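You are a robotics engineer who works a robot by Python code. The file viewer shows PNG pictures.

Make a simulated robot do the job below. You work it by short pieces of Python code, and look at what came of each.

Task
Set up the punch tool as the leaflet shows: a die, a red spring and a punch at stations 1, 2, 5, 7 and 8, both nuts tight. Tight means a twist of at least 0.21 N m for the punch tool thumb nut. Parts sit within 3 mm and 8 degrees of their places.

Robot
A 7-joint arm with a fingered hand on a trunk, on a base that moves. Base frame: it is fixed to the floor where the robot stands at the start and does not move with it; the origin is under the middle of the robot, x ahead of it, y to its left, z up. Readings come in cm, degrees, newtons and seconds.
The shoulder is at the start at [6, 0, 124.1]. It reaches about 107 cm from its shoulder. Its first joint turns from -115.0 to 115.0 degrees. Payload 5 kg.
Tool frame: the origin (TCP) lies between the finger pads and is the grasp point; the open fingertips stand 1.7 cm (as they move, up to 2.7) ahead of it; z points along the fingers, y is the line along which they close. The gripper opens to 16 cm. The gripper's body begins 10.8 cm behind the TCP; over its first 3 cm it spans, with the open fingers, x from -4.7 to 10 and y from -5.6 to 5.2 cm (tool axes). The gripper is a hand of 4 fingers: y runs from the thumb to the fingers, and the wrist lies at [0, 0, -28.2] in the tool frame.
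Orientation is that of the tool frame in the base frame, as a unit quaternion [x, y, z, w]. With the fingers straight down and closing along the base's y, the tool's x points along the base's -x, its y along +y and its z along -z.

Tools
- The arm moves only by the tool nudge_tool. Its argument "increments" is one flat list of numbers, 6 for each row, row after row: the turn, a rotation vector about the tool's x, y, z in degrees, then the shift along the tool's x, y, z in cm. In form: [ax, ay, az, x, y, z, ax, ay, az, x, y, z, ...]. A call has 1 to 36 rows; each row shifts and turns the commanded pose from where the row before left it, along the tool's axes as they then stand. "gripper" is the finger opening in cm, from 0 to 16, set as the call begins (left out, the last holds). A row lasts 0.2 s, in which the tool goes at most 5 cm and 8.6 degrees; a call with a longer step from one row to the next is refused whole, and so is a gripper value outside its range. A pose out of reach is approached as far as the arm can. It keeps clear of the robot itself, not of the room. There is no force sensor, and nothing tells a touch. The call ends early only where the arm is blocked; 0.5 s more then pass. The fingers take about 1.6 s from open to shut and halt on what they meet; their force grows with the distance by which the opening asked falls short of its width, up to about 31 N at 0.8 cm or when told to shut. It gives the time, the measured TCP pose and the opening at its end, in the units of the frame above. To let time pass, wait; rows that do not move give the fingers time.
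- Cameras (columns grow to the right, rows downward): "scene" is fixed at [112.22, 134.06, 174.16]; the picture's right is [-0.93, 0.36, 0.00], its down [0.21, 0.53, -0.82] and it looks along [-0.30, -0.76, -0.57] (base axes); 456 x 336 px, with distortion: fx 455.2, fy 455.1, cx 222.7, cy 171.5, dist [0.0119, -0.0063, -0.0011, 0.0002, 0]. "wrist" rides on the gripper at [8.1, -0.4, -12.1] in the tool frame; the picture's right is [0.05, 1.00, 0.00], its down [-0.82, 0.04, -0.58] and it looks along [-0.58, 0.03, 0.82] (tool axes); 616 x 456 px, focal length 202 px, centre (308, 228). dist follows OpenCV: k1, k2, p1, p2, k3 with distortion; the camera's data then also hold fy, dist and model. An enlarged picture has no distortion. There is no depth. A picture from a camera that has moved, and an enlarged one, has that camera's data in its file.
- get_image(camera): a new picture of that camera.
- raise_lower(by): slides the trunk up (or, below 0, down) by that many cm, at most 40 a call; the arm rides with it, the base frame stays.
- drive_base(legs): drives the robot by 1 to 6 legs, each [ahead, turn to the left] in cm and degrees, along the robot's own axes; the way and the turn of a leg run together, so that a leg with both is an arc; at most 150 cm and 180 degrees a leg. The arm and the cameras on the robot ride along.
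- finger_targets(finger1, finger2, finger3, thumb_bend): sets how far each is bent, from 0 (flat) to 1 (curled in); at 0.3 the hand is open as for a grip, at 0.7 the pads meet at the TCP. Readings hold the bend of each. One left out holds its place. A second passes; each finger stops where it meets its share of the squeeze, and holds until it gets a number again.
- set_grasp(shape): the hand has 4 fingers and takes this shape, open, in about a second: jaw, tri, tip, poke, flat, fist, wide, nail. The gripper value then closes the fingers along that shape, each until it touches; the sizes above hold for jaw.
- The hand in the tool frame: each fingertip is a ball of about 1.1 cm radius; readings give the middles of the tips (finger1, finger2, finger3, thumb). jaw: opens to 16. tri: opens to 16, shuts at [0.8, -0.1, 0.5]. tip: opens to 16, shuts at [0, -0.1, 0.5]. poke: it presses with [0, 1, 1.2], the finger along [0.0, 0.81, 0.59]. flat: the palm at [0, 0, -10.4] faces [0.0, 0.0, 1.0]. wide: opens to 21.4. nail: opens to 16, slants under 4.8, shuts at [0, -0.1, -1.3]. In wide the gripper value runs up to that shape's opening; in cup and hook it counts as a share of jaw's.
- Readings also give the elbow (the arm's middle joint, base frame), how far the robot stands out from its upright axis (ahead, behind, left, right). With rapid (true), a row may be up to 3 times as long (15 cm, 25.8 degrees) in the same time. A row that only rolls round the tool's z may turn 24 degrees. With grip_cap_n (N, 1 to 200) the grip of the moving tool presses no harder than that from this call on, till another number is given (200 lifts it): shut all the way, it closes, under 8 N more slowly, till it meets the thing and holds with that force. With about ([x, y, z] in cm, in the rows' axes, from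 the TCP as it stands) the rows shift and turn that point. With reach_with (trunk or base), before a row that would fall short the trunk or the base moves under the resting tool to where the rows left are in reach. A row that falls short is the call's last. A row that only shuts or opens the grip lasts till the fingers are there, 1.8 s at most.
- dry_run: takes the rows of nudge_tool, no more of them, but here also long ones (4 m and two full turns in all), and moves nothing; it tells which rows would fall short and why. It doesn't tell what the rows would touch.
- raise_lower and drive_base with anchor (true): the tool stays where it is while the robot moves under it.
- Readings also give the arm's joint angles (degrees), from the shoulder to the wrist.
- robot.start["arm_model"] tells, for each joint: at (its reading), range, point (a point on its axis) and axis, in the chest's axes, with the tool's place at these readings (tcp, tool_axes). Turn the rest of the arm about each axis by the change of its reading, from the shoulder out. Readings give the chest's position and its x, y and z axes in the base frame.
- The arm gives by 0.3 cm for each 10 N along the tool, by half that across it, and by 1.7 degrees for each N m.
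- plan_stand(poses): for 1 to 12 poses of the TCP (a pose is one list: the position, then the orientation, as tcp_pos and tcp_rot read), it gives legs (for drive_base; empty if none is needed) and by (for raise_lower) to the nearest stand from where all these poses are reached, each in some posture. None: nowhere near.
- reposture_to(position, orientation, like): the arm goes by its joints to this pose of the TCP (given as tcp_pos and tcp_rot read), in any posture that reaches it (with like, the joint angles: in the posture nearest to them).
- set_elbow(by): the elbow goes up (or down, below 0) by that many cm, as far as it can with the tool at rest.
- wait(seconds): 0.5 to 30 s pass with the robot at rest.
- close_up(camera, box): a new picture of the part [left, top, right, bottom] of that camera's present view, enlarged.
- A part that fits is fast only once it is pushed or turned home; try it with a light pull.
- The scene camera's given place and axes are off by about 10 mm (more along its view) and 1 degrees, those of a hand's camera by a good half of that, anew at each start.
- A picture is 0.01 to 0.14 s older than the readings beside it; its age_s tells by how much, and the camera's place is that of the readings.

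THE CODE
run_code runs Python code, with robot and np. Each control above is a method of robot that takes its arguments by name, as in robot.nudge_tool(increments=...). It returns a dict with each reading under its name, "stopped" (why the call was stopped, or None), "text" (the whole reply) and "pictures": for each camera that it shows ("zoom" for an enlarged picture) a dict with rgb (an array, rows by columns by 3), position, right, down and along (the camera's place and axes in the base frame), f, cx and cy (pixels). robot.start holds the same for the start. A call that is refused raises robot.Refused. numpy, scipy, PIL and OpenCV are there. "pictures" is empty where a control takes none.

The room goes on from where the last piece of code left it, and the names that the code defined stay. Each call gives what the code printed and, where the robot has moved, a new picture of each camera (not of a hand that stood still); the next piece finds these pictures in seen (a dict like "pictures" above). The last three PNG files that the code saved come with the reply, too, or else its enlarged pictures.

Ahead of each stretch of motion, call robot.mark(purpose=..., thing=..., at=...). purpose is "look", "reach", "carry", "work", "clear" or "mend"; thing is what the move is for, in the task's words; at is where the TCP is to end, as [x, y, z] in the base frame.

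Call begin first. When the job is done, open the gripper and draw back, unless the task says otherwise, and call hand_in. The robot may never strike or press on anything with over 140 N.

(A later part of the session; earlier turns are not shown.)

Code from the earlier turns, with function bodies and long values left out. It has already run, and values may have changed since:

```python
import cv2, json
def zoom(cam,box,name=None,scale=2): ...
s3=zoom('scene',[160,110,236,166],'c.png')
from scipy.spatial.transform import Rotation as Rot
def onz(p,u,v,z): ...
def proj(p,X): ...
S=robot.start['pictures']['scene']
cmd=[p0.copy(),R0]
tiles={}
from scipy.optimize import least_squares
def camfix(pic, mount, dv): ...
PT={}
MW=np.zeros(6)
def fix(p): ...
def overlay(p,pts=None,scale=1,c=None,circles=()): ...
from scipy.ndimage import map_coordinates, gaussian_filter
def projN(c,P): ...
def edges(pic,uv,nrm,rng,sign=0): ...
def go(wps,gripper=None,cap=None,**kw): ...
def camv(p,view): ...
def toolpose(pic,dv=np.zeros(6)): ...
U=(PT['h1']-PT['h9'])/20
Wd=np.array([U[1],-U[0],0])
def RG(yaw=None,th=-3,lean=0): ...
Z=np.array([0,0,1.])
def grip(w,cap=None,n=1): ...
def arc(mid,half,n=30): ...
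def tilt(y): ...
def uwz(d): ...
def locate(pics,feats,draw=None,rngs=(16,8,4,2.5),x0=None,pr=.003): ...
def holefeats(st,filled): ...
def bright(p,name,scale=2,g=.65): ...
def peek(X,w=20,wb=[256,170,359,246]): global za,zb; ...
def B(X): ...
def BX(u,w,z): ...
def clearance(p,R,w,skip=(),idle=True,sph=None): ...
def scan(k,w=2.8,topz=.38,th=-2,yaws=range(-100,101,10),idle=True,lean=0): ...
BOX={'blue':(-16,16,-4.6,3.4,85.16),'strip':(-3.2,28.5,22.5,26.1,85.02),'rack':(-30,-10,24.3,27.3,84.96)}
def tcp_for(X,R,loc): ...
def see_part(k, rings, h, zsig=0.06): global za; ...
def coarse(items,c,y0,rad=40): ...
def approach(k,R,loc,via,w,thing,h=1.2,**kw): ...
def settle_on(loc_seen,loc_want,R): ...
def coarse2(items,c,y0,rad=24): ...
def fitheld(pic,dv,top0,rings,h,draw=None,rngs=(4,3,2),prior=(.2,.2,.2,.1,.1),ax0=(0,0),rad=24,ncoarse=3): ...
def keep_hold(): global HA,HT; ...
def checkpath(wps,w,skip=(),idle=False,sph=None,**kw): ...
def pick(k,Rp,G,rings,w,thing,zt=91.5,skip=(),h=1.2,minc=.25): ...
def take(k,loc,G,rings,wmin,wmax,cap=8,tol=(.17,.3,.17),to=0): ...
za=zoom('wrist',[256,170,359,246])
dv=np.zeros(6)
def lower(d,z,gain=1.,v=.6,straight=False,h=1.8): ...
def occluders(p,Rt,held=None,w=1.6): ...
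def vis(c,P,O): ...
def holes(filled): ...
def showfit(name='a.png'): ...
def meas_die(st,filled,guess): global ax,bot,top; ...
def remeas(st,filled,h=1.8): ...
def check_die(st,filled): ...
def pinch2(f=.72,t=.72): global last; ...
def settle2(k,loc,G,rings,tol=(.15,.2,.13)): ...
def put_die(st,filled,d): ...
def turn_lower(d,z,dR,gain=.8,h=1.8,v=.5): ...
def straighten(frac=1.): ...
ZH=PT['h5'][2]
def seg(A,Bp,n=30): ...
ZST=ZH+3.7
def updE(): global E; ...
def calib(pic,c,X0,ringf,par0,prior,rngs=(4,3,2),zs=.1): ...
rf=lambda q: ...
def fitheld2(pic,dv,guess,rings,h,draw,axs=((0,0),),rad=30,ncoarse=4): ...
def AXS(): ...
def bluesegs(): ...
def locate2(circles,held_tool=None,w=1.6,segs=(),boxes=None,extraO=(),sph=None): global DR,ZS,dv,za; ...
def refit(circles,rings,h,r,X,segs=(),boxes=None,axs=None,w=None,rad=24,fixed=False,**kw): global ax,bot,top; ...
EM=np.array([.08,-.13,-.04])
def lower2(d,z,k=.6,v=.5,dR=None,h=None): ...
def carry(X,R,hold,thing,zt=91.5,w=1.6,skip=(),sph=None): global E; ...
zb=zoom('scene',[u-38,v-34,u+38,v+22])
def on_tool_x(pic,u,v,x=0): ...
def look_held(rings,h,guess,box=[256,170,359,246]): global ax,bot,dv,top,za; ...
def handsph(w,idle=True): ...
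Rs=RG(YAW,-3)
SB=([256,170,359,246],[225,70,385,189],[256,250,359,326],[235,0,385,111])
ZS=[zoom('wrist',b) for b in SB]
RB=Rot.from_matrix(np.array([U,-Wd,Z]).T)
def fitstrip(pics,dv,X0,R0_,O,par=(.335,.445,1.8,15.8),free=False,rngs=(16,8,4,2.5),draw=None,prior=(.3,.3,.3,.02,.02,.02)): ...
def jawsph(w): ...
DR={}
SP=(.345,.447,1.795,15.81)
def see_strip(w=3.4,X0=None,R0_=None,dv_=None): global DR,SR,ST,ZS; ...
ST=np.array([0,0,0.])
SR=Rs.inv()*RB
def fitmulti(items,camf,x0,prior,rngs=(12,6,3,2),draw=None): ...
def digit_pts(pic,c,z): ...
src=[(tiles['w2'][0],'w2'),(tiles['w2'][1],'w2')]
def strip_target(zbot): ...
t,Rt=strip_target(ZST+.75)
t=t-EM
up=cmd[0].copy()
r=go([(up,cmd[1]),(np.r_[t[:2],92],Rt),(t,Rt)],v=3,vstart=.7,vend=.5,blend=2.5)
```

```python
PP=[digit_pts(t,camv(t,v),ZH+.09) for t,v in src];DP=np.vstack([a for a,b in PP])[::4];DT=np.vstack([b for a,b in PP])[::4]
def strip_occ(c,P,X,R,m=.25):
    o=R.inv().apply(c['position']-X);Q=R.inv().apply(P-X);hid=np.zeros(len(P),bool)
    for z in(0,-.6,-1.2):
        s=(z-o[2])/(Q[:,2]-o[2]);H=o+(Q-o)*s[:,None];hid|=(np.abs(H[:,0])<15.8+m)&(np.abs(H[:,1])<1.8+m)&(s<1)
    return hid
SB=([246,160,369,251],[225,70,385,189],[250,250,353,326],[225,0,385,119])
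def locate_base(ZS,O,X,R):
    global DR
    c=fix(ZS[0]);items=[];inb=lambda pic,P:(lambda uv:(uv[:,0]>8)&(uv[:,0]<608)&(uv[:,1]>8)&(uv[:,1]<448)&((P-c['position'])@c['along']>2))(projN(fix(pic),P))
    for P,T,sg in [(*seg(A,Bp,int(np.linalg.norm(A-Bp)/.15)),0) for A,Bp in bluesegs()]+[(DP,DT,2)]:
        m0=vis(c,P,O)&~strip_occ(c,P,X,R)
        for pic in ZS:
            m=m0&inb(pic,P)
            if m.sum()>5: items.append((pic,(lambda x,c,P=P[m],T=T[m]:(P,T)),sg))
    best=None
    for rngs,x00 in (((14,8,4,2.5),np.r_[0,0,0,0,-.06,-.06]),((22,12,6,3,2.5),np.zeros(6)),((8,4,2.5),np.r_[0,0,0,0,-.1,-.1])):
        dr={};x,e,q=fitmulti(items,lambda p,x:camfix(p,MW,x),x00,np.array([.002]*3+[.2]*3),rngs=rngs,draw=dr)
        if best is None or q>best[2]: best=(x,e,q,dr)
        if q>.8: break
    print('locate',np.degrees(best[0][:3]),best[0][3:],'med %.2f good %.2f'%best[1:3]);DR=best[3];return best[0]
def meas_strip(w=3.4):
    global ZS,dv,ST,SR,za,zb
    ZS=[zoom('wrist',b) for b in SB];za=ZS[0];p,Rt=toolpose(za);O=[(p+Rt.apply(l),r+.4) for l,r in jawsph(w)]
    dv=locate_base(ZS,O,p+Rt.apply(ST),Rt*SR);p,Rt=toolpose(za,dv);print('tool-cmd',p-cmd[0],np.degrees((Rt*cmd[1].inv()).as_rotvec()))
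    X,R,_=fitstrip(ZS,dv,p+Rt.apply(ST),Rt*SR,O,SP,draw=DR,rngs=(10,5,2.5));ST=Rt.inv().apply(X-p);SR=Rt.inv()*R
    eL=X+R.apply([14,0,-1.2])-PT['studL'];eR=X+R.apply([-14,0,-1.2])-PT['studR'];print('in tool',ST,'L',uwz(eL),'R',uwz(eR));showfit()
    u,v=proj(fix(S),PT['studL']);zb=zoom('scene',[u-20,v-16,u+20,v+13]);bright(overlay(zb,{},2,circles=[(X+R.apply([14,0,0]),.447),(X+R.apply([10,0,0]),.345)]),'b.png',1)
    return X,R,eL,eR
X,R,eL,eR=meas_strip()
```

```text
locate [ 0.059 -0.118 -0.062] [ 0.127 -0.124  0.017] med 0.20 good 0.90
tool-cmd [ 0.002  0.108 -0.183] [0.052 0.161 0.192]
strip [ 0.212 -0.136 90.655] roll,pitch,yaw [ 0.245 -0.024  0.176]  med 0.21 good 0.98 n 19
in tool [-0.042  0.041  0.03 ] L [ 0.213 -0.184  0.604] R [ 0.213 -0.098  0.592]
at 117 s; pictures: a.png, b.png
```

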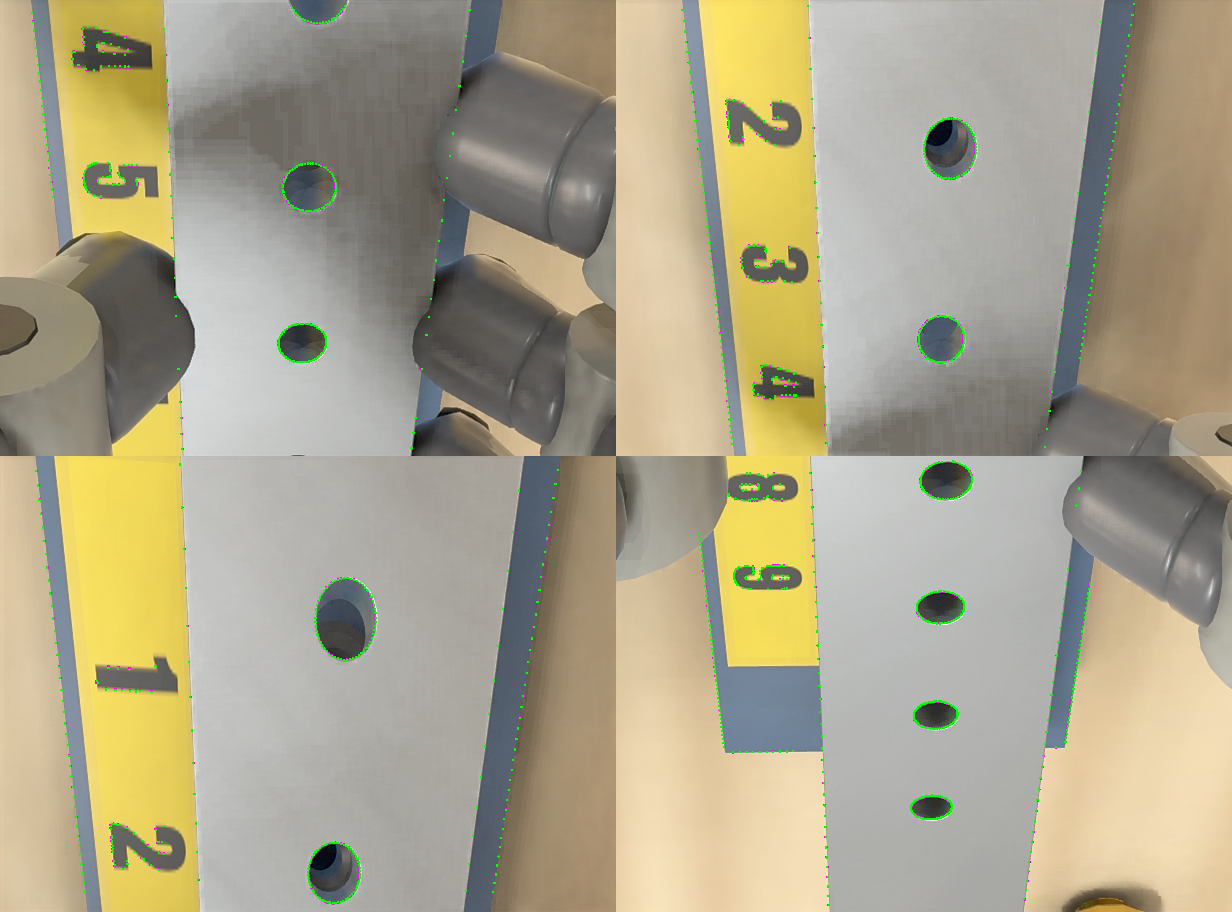

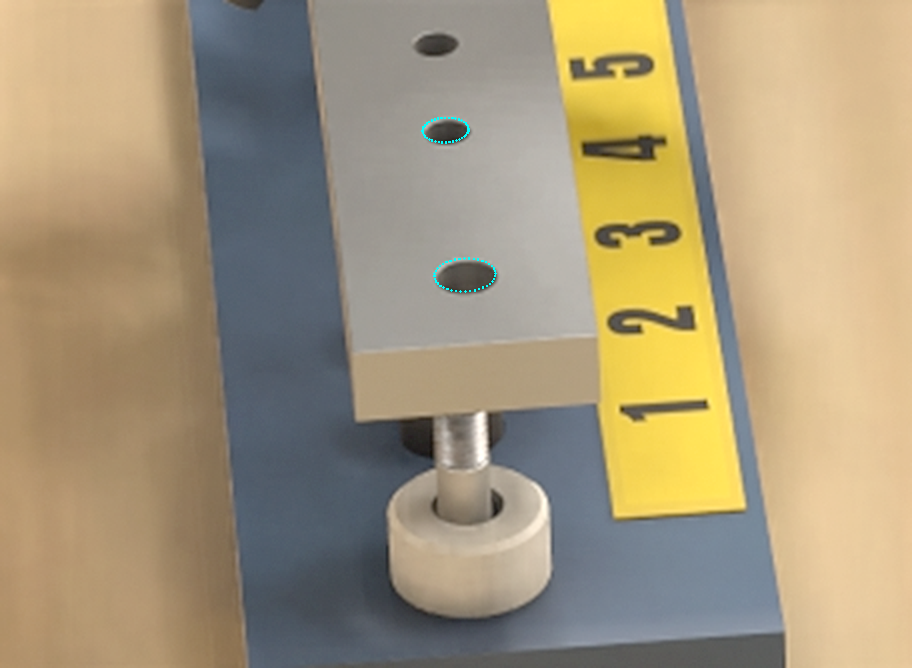

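```python
def strip_fix(z,k=.3,v=.4,gain=1.):
    err=toolpose(za,dv)[0]-cmd[0];dR=RB*R.inv();d=(eL+eR)/2
    t=cmd[0]-[gain*d[0],gain*d[1],d[2]-z]+k*np.clip(err-EM,-.25,.25)*[1,1,0];R1=dR*cmd[1]
    return go([(np.r_[t[:2],cmd[0][2]+.3*(t[2]-cmd[0][2])],R1),(t,R1)],vstart=v*.8,vend=v*.6,v=v,blend=.1,av=3)
strip_fix(.2);X,R,eL,eR=meas_strip()
```

```text
t 118.1 stopped None tcp [70.71, 0.02, 90.51] cmd [70.562 -0.251 90.468] drot [-0.046  0.051  0.092] w 3.18 J [-18.7, 36.8, -4.7, 119.0, -3.3, 24.9, 20.3]
locate [-0.023 -0.064  0.058] [ 0.004 -0.11  -0.144] med 0.27 good 0.90
tool-cmd [ 0.141 -0.032 -0.084] [-0.068  0.006 -0.136]
strip [-0.037  0.135 90.356] roll,pitch,yaw [-0.265  0.078 -0.321]  med 0.23 good 0.98 n 19
in tool [-0.042  0.041  0.031] L [-0.039  0.219  0.28 ] R [-0.039  0.062  0.317]
at 118 s; pictures: scene, wrist, a.png, b.png
```

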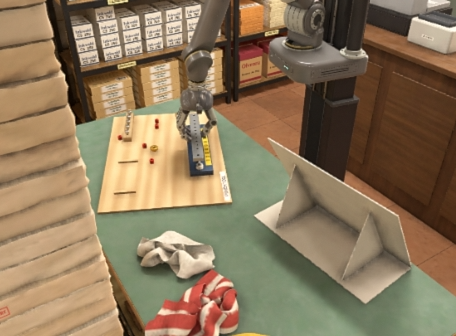

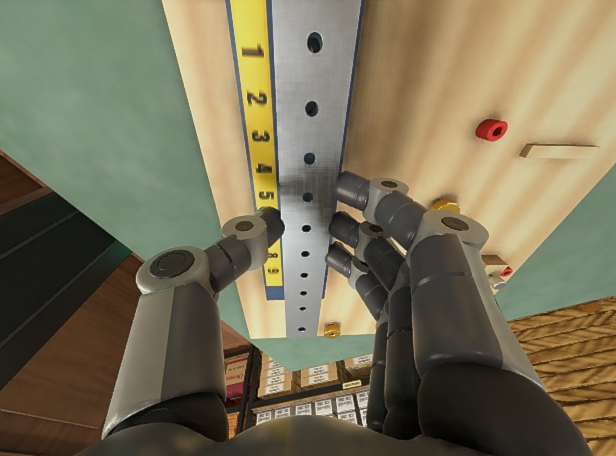

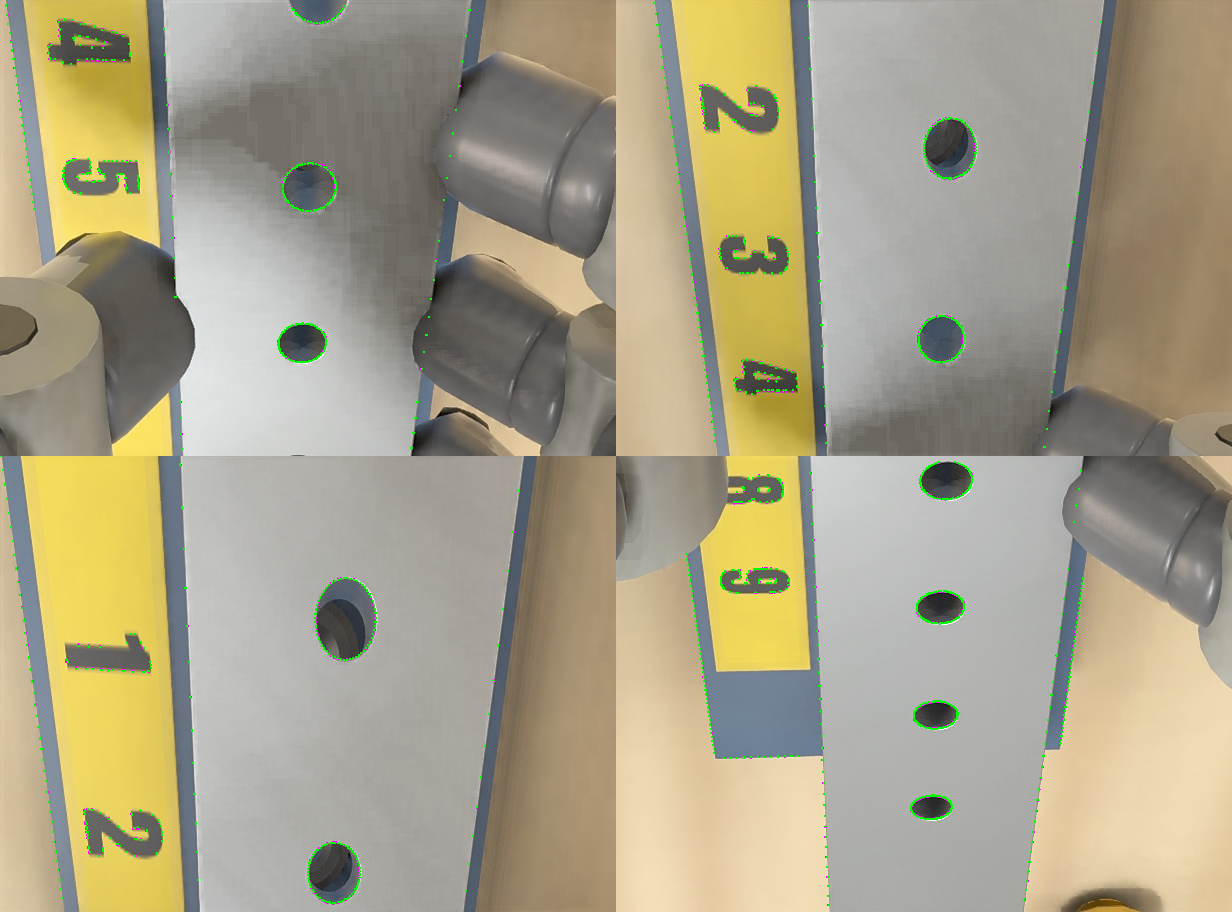

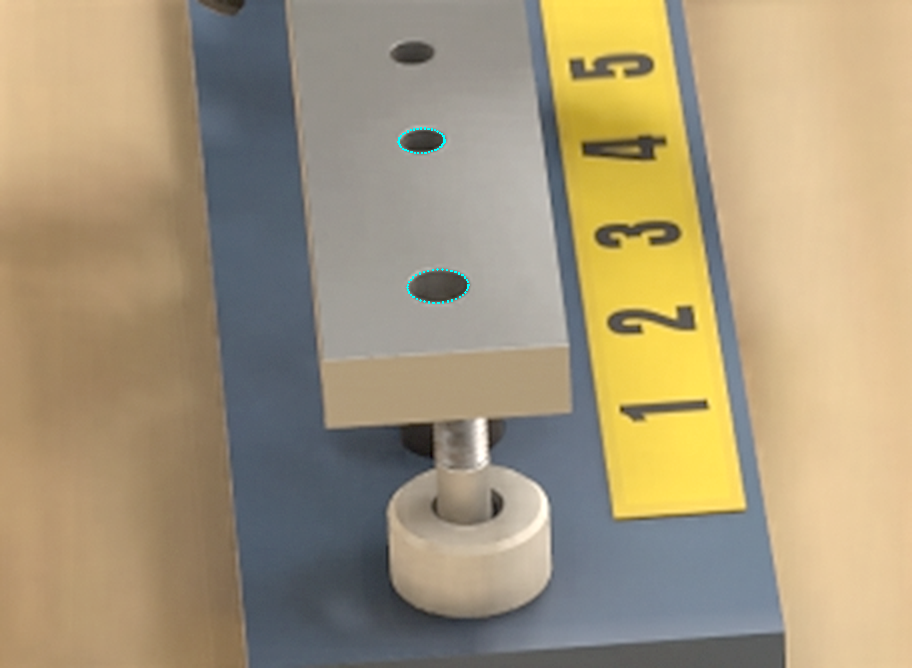

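```python
def strip_fix(z,v=.4,gain=.6,gr=.5):
    dR=Rot.from_rotvec(gr*(RB*R.inv()).as_rotvec());d=(eL+eR)/2
    t=cmd[0]-[gain*d[0],gain*d[1],d[2]-z];R1=dR*cmd[1]
    return go([(np.r_[t[:2],cmd[0][2]+.3*(t[2]-cmd[0][2])],R1),(t,R1)],vstart=v*.8,vend=v*.6,v=v,blend=.1,av=3)
strip_fix(.1,v=.2);X,R,eL,eR=meas_strip()
```

```text
t 118.7 stopped None tcp [70.6, -0.03, 90.27] cmd [70.487 -0.206 90.269] drot [-0.016 -0.004 -0.253] w 3.18 J [-18.7, 36.9, -4.6, 119.1, -3.4, 24.6, 20.0]
locate [ 0.078 -0.081 -0.024] [-0.028 -0.136 -0.017] med 0.23 good 0.92
tool-cmd [ 0.163 -0.051 -0.034] [-0.093 -0.058  0.2  ]
strip [-0.027  0.077 90.206] roll,pitch,yaw [-0.166  0.057  0.17 ]  med 0.22 good 0.98 n 19
in tool [-0.042  0.04   0.032] L [-0.028  0.039  0.135] R [-0.028  0.122  0.163]
at 119 s; pictures: scene, wrist, a.png, b.png
```

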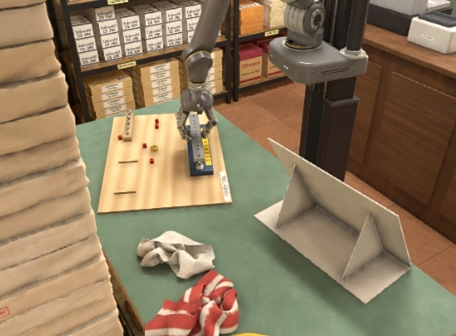

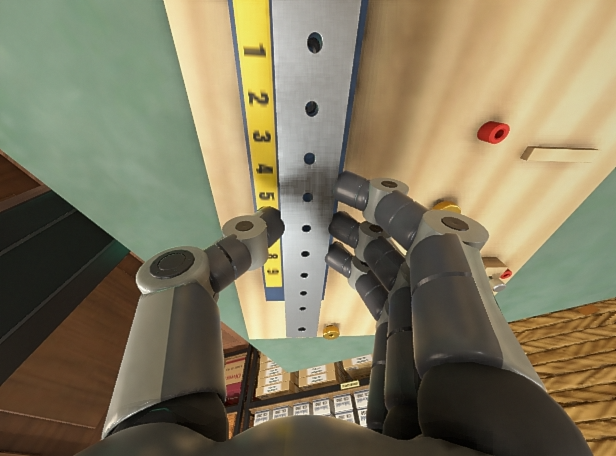

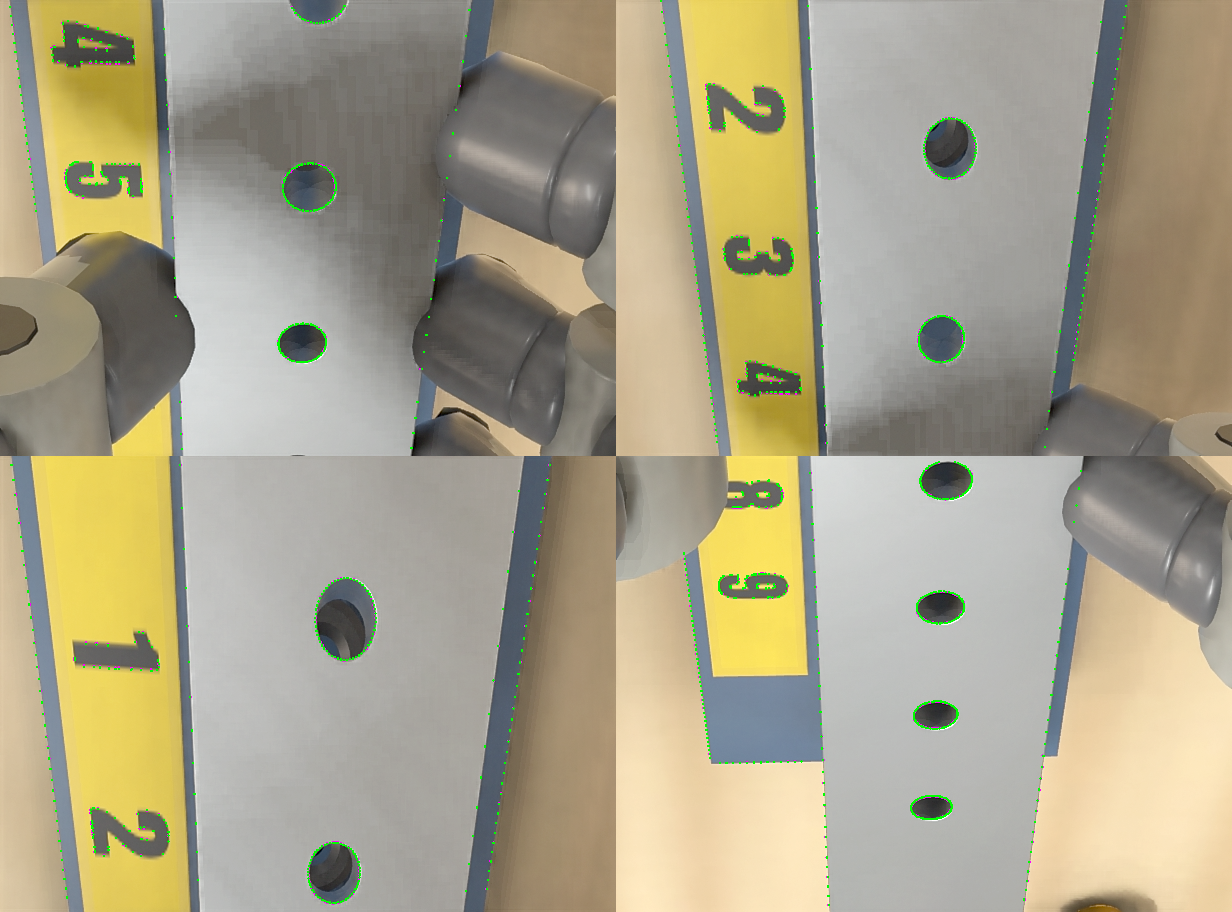

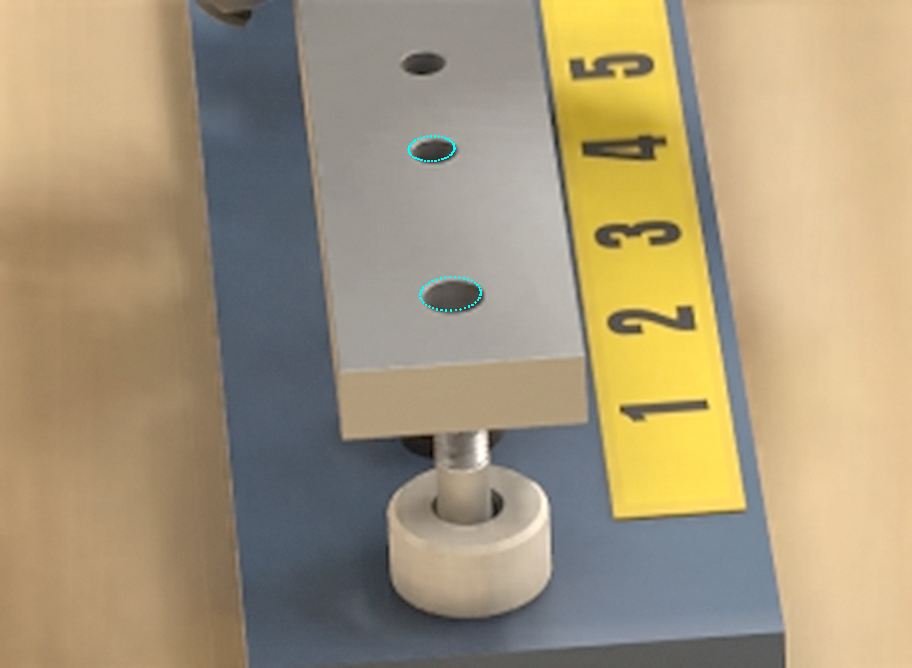

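```python
strip_fix(-.45,v=.25,gain=.7,gr=0);X,R,eL,eR=meas_strip()
```

```text
t 119.6 stopped None tcp [70.46, -0.12, 89.59] cmd [70.437 -0.173 89.671] drot [-0.018 -0.006 -0.162] w 3.18 J [-18.6, 37.7, -4.5, 119.1, -3.0, 23.7, 20.3]
locate [ 0.047 -0.134 -0.022] [-0.044 -0.041 -0.062] med 0.24 good 0.91
tool-cmd [ 0.061 -0.074 -0.068] [-0.117 -0.125  0.138]
strip [-0.054 -0.073 89.574] roll,pitch,yaw [-0.27   0.032  0.017]  med 0.19 good 0.98 n 19
in tool [-0.041  0.04   0.031] L [-0.055 -0.071 -0.491] R [-0.055 -0.063 -0.475]
at 120 s; pictures: scene, wrist, a.png, b.png
```

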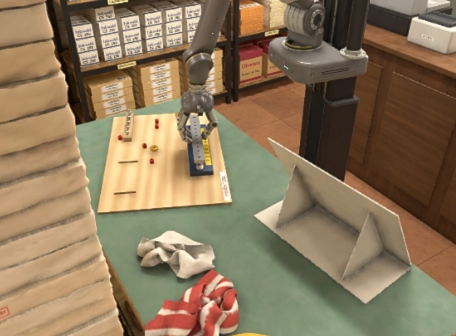

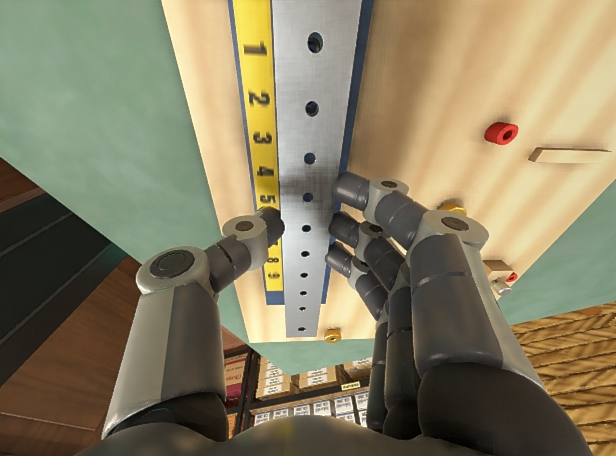

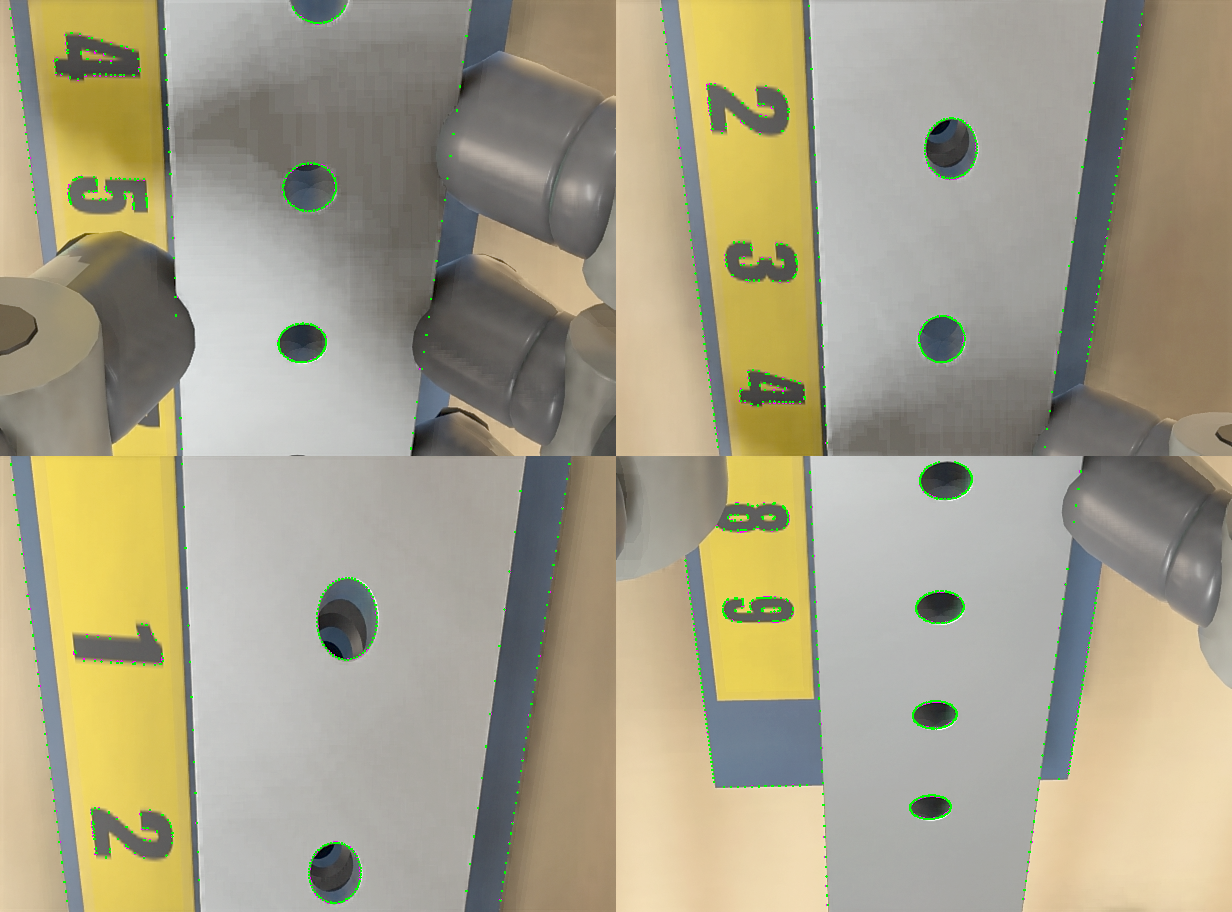

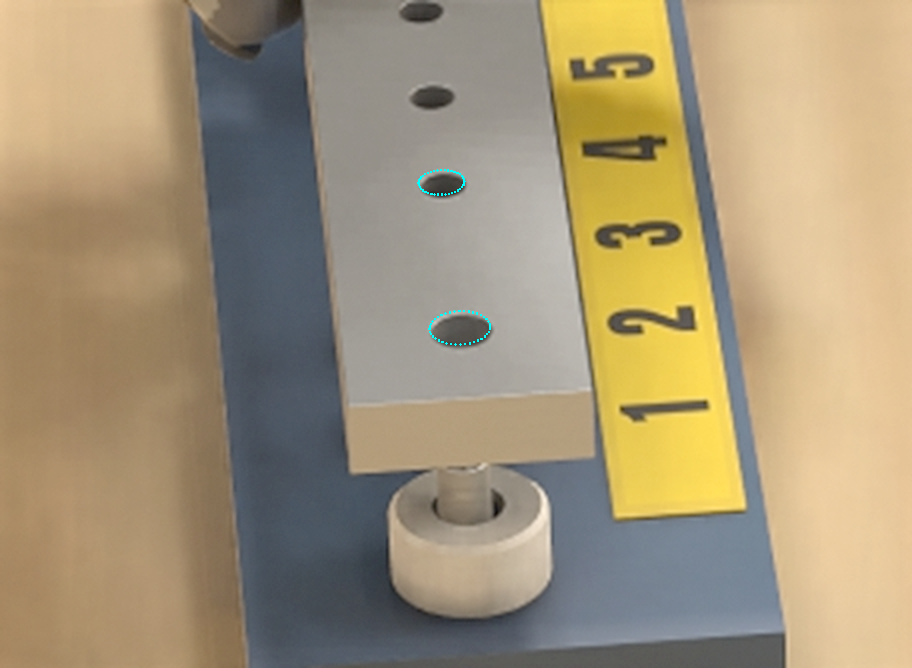

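```python
strip_fix(-2.42,v=.6,gain=.7,gr=0);X,R,eL,eR=meas_strip()
if max(eL[2],eR[2])<-2.25:
    robot.mark(purpose='clear',thing='steel strip',at=list(cmd[0]));grip(5.4,n=2);X,R,eL,eR=meas_strip(5.4)
```

```text
t 120.9 stopped None tcp [70.56, -0.18, 88.09] cmd [70.493 -0.148 87.734] drot [-0.128 -0.234 -0.26 ] w 3.17 J [-18.8, 40.0, -4.5, 118.3, -2.6, 22.0, 20.8]
locate [ 0.071 -0.202 -0.143] [-0.037  0.007 -0.129] med 0.24 good 0.88
tool-cmd [ 0.137 -0.088  0.342] [-0.336 -0.158  0.252]
strip [-0.     0.058 88.124] roll,pitch,yaw [0.367 1.762 0.009]  med 0.18 good 0.97 n 19
in tool [-0.031  0.052 -0.044] L [-0.044  0.047 -2.363] R [-0.031  0.054 -1.502]
at 121 s; pictures: scene, wrist, a.png, b.png
```

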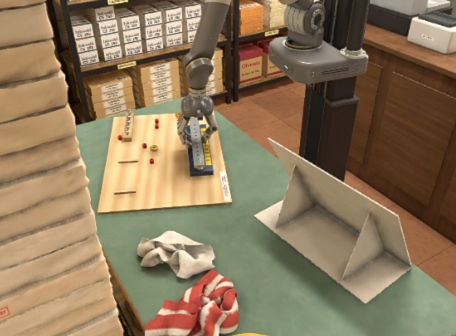

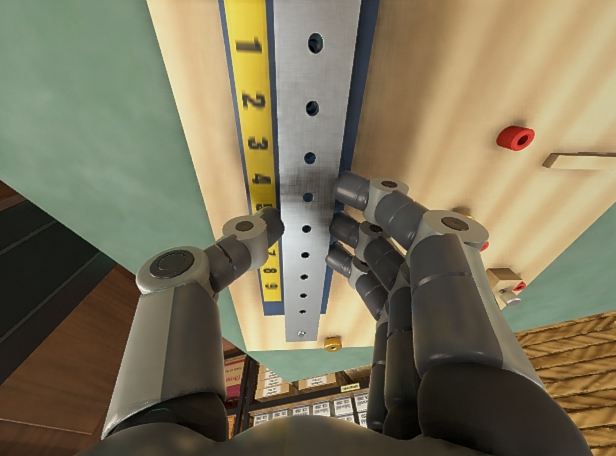

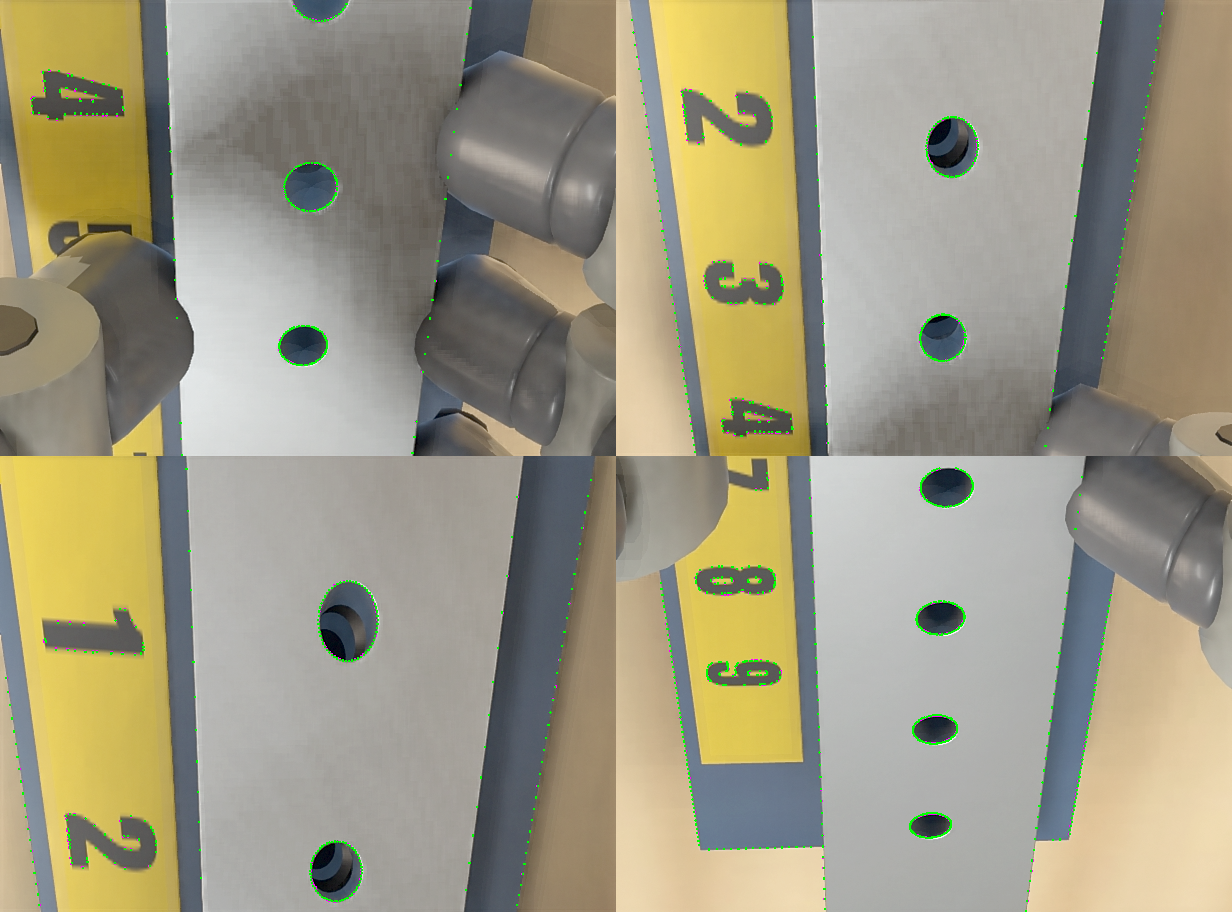

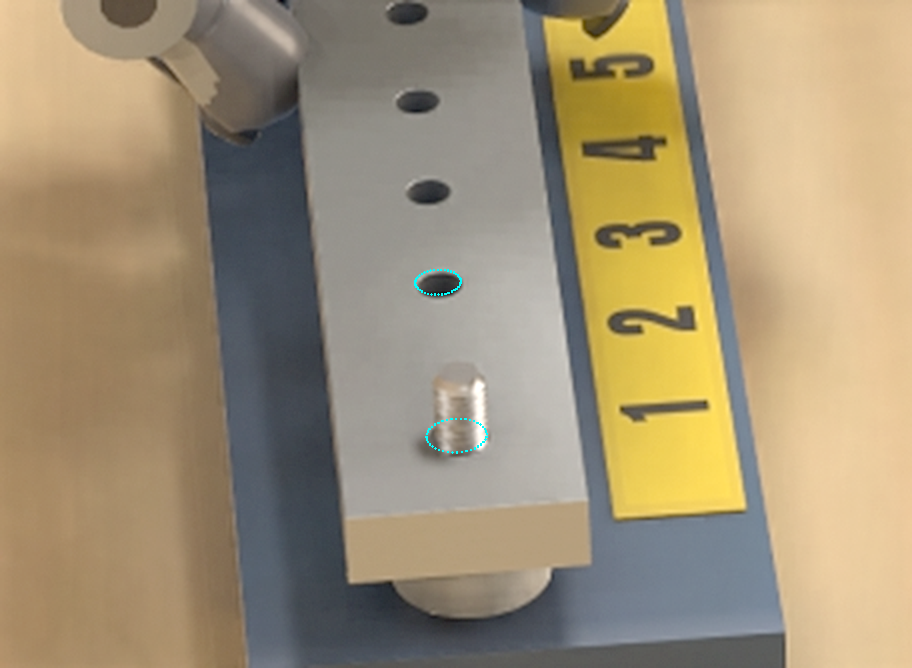

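```python
zc=zoom('wrist',[270,310,338,360]);bright(zc,'a.png',1.5)
u,v=proj(fix(S),PT['studR']);zb=zoom('scene',[u-20,v-12,u+20,v+17]);bright(zb,'b.png',2)
```

```text
at 121 s; pictures: a.png, b.png
```

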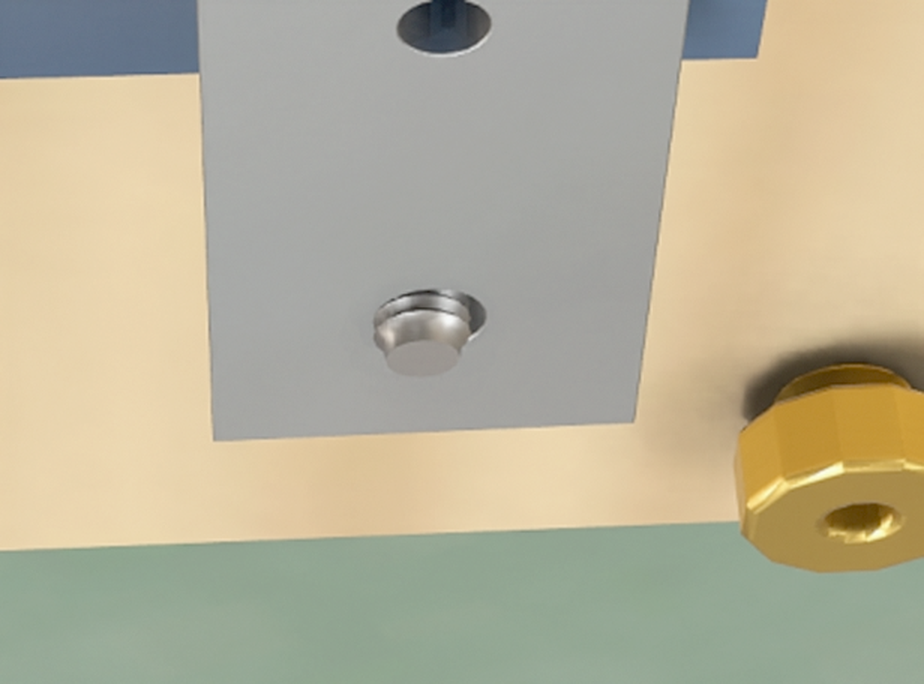

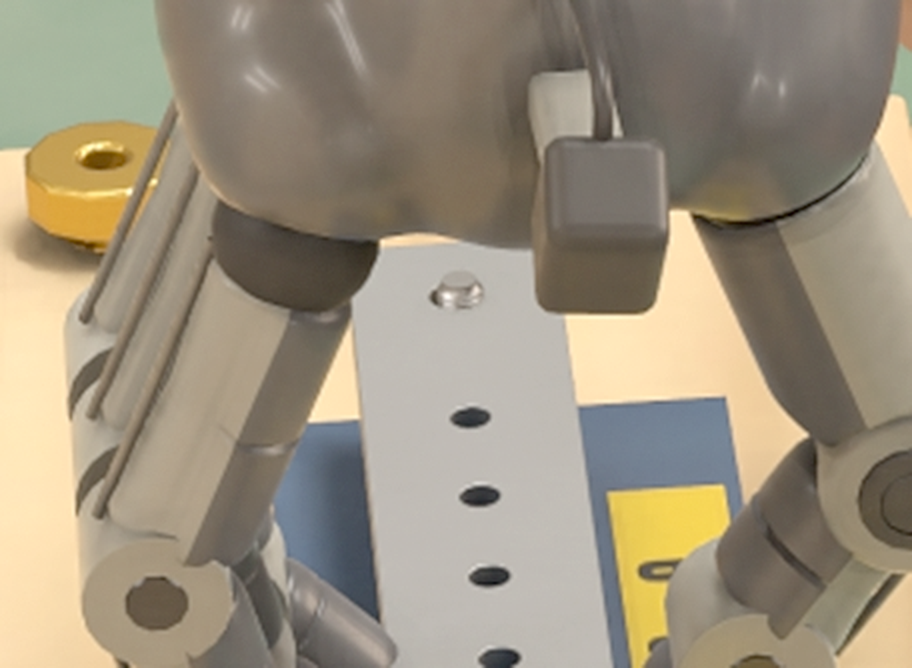

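```python
robot.mark(purpose='work',thing='steel strip',at=list(cmd[0]))
w=(RB.inv()*R).as_rotvec();dR=RB*Rot.from_rotvec([0,-w[1]*.9,0])*RB.inv()
t=cmd[0]-.1*Wd+.02*U
go([(t+.12*Z,cmd[1]),(t-.05*Z,dR*cmd[1])],v=.2,vstart=.15,vend=.15,av=.8,blend=.05)
X,R,eL,eR=meas_strip()
```

```text
t 121.8 stopped None tcp [70.5, 0.04, 87.71] cmd [70.401 -0.103 87.684] drot [ 0.08  -0.209 -0.373] w 3.17 J [-15.9, 40.1, -2.3, 119.0, -1.4, 20.3, 19.5]
locate [-0.098 -0.213  0.009] [ 0.008 -0.122 -0.023] med 0.24 good 0.89
tool-cmd [ 0.129 -0.079 -0.013] [-0.386  0.005  0.287]
strip [ 0.024 -0.044 87.664] roll,pitch,yaw [ 0.099 -0.044  0.015]  med 0.17 good 0.98 n 19
in tool [-0.034  0.055  0.009] L [ 0.025 -0.05  -2.383] R [ 0.025 -0.043 -2.404]
at 122 s; pictures: scene, wrist, a.png, b.png
```

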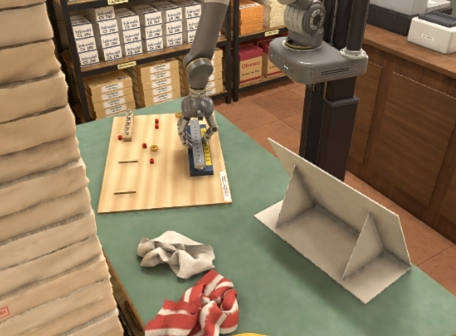

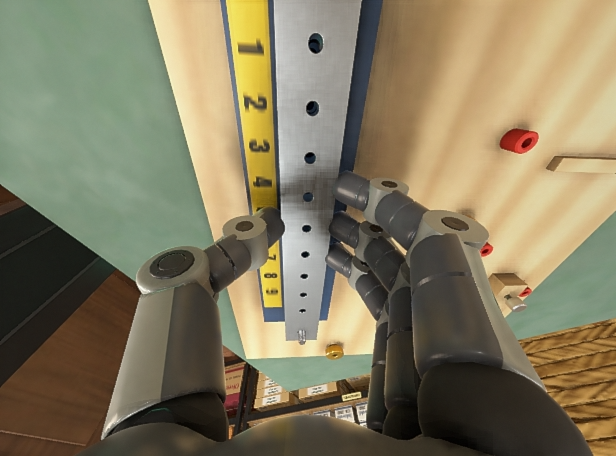

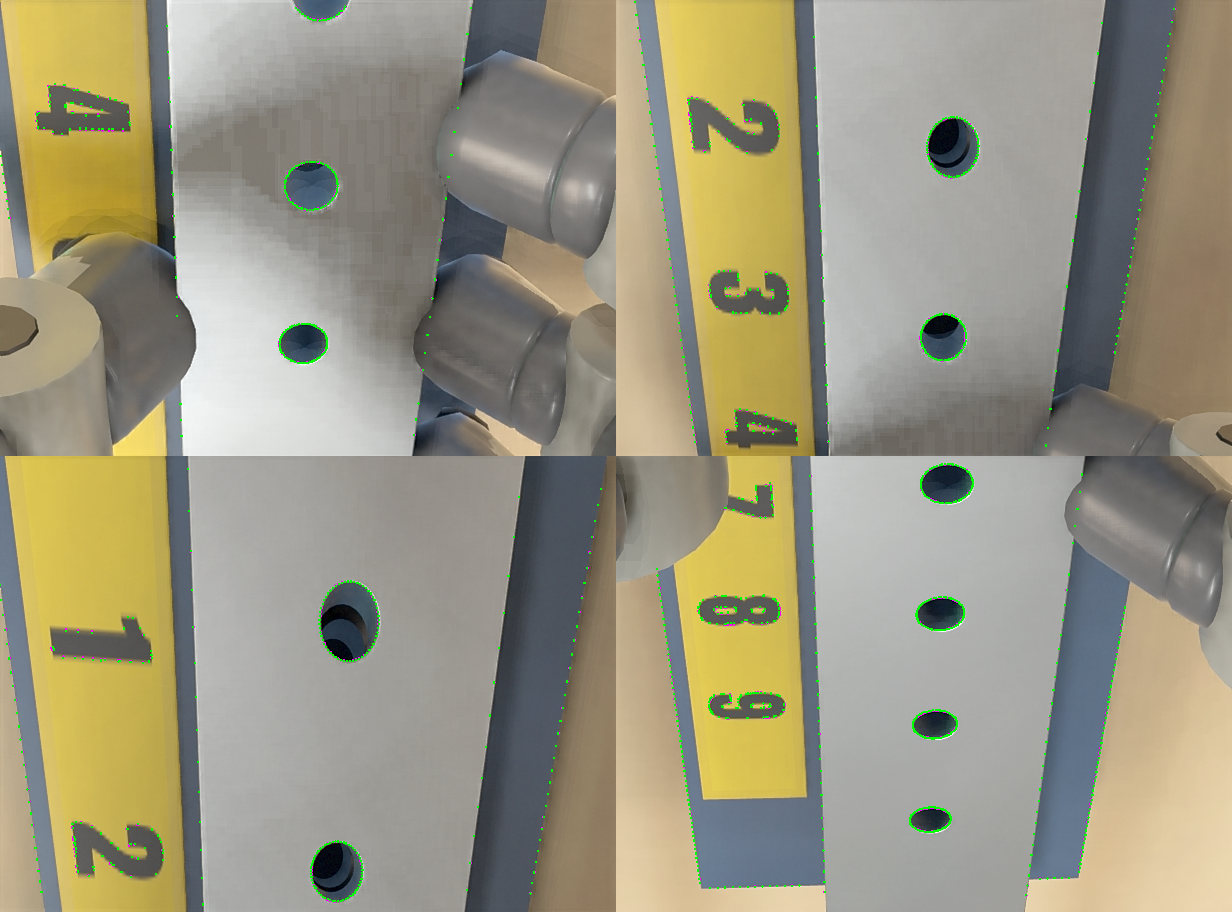

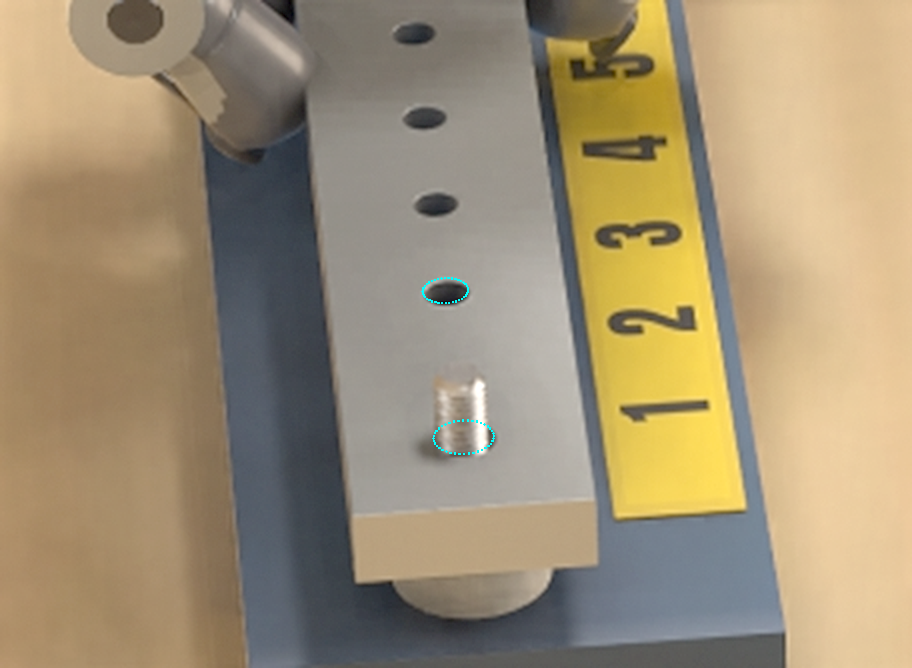

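```python
robot.mark(purpose='clear',thing='steel strip',at=list(cmd[0]));grip(5.4,n=2);X,R,eL,eR=meas_strip(5.4)
XG,RGS=X.copy(),R
BOX['bar']=(-15.8,15.8,-1.8,1.8,ZH+2.5)
for uu in(tiles['w3'][1],): print('block',B(onz(camv(uu,'w3'),92,318,83.76)),B(onz(camv(uu,'w3'),449,350,83.76)))
uu=tiles['w3'][2];print('block',B(onz(camv(uu,'w3'),351,221,83.76)),B(onz(camv(uu,'w3'),602,250,83.76)))
BOX['blk1']=(21.5,22.8,20.8,27.8,83.76);BOX['blk2']=(4.8,6.2,20.8,27.8,83.76)
SHAPE='tip'
scan('nutB',4.4,.3,-1,range(0,200,10));scan('nutA',4.4,.3,-1,range(-180,181,15))
```

```text
t 123.1 stopped None tcp [70.52, 0.01, 87.63] cmd [70.401 -0.103 87.684] drot [ 0.009 -0.123 -0.211] w 5.47 J [-15.6, 40.2, -2.0, 119.0, -1.3, 20.1, 19.3]
[[3.0, 3.74, 0.64], [-0.1, 3.82, 0.64], [-3.03, 3.8, 0.67], [0.0, -3.85, 0.38]] [0.56, 0.56, 0.57, 0.56]
locate [ 0.025 -0.216  0.013] [-0.075 -0.061 -0.054] med 0.23 good 0.90
tool-cmd [ 0.135 -0.044 -0.132] [-0.041  0.007  0.283]
strip [ 0.05  -0.052 87.664] roll,pitch,yaw [ 0.033 -0.032 -0.018]  med 0.19 good 1.00 n 19
in tool [-0.04   0.057 -0.11 ] L [ 0.051 -0.049 -2.386] R [ 0.05  -0.057 -2.401]
block [22.941 21.249 83.76 ] [22.548 28.347 83.76 ]
block [ 4.487 21.201 83.76 ] [ 3.452 28.583 83.76 ]
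nutB 0:0.6sp4 10:1.2sp4 20:0.4blk2 30:-0.3blk2 40:-0.3blk2 50:0.5blk2 60:-0.1blk2 70:-0.3blk2 80:-0.2blk2 90:0.7sp5 100:-0.2sp5 110:0.1sp5 120:-0.2sp4 130:-0.7sp4 140:-1.1sp4 150:-1.1sp4 160:-0.7sp4 170:-0.4blue 180:-0.1blue 190:-0.4blue
nutA -180:4.1sp1 -165:3.5sp1 -150:3.5sp1 -135:4.0sp1 -120:4.8sp1 -105:5.8sp1 -90:5.2bar -75:4.6bar -60:4.8bar -45:5.7bar -30:4.2sp1 -15:1.8sp1 0:-0.8sp1 15:-0.4sp1 30:-0.2sp2 45:-1.1sp1 60:-0.3sp2 75:1.2blue 90:-0.8blue 105:-0.8bar 120:-0.7blue 135:-0.4bar 150:1.8blue 165:4.5blue 180:4.1sp1
at 123 s; pictures: scene, wrist, a.png, b.png
```

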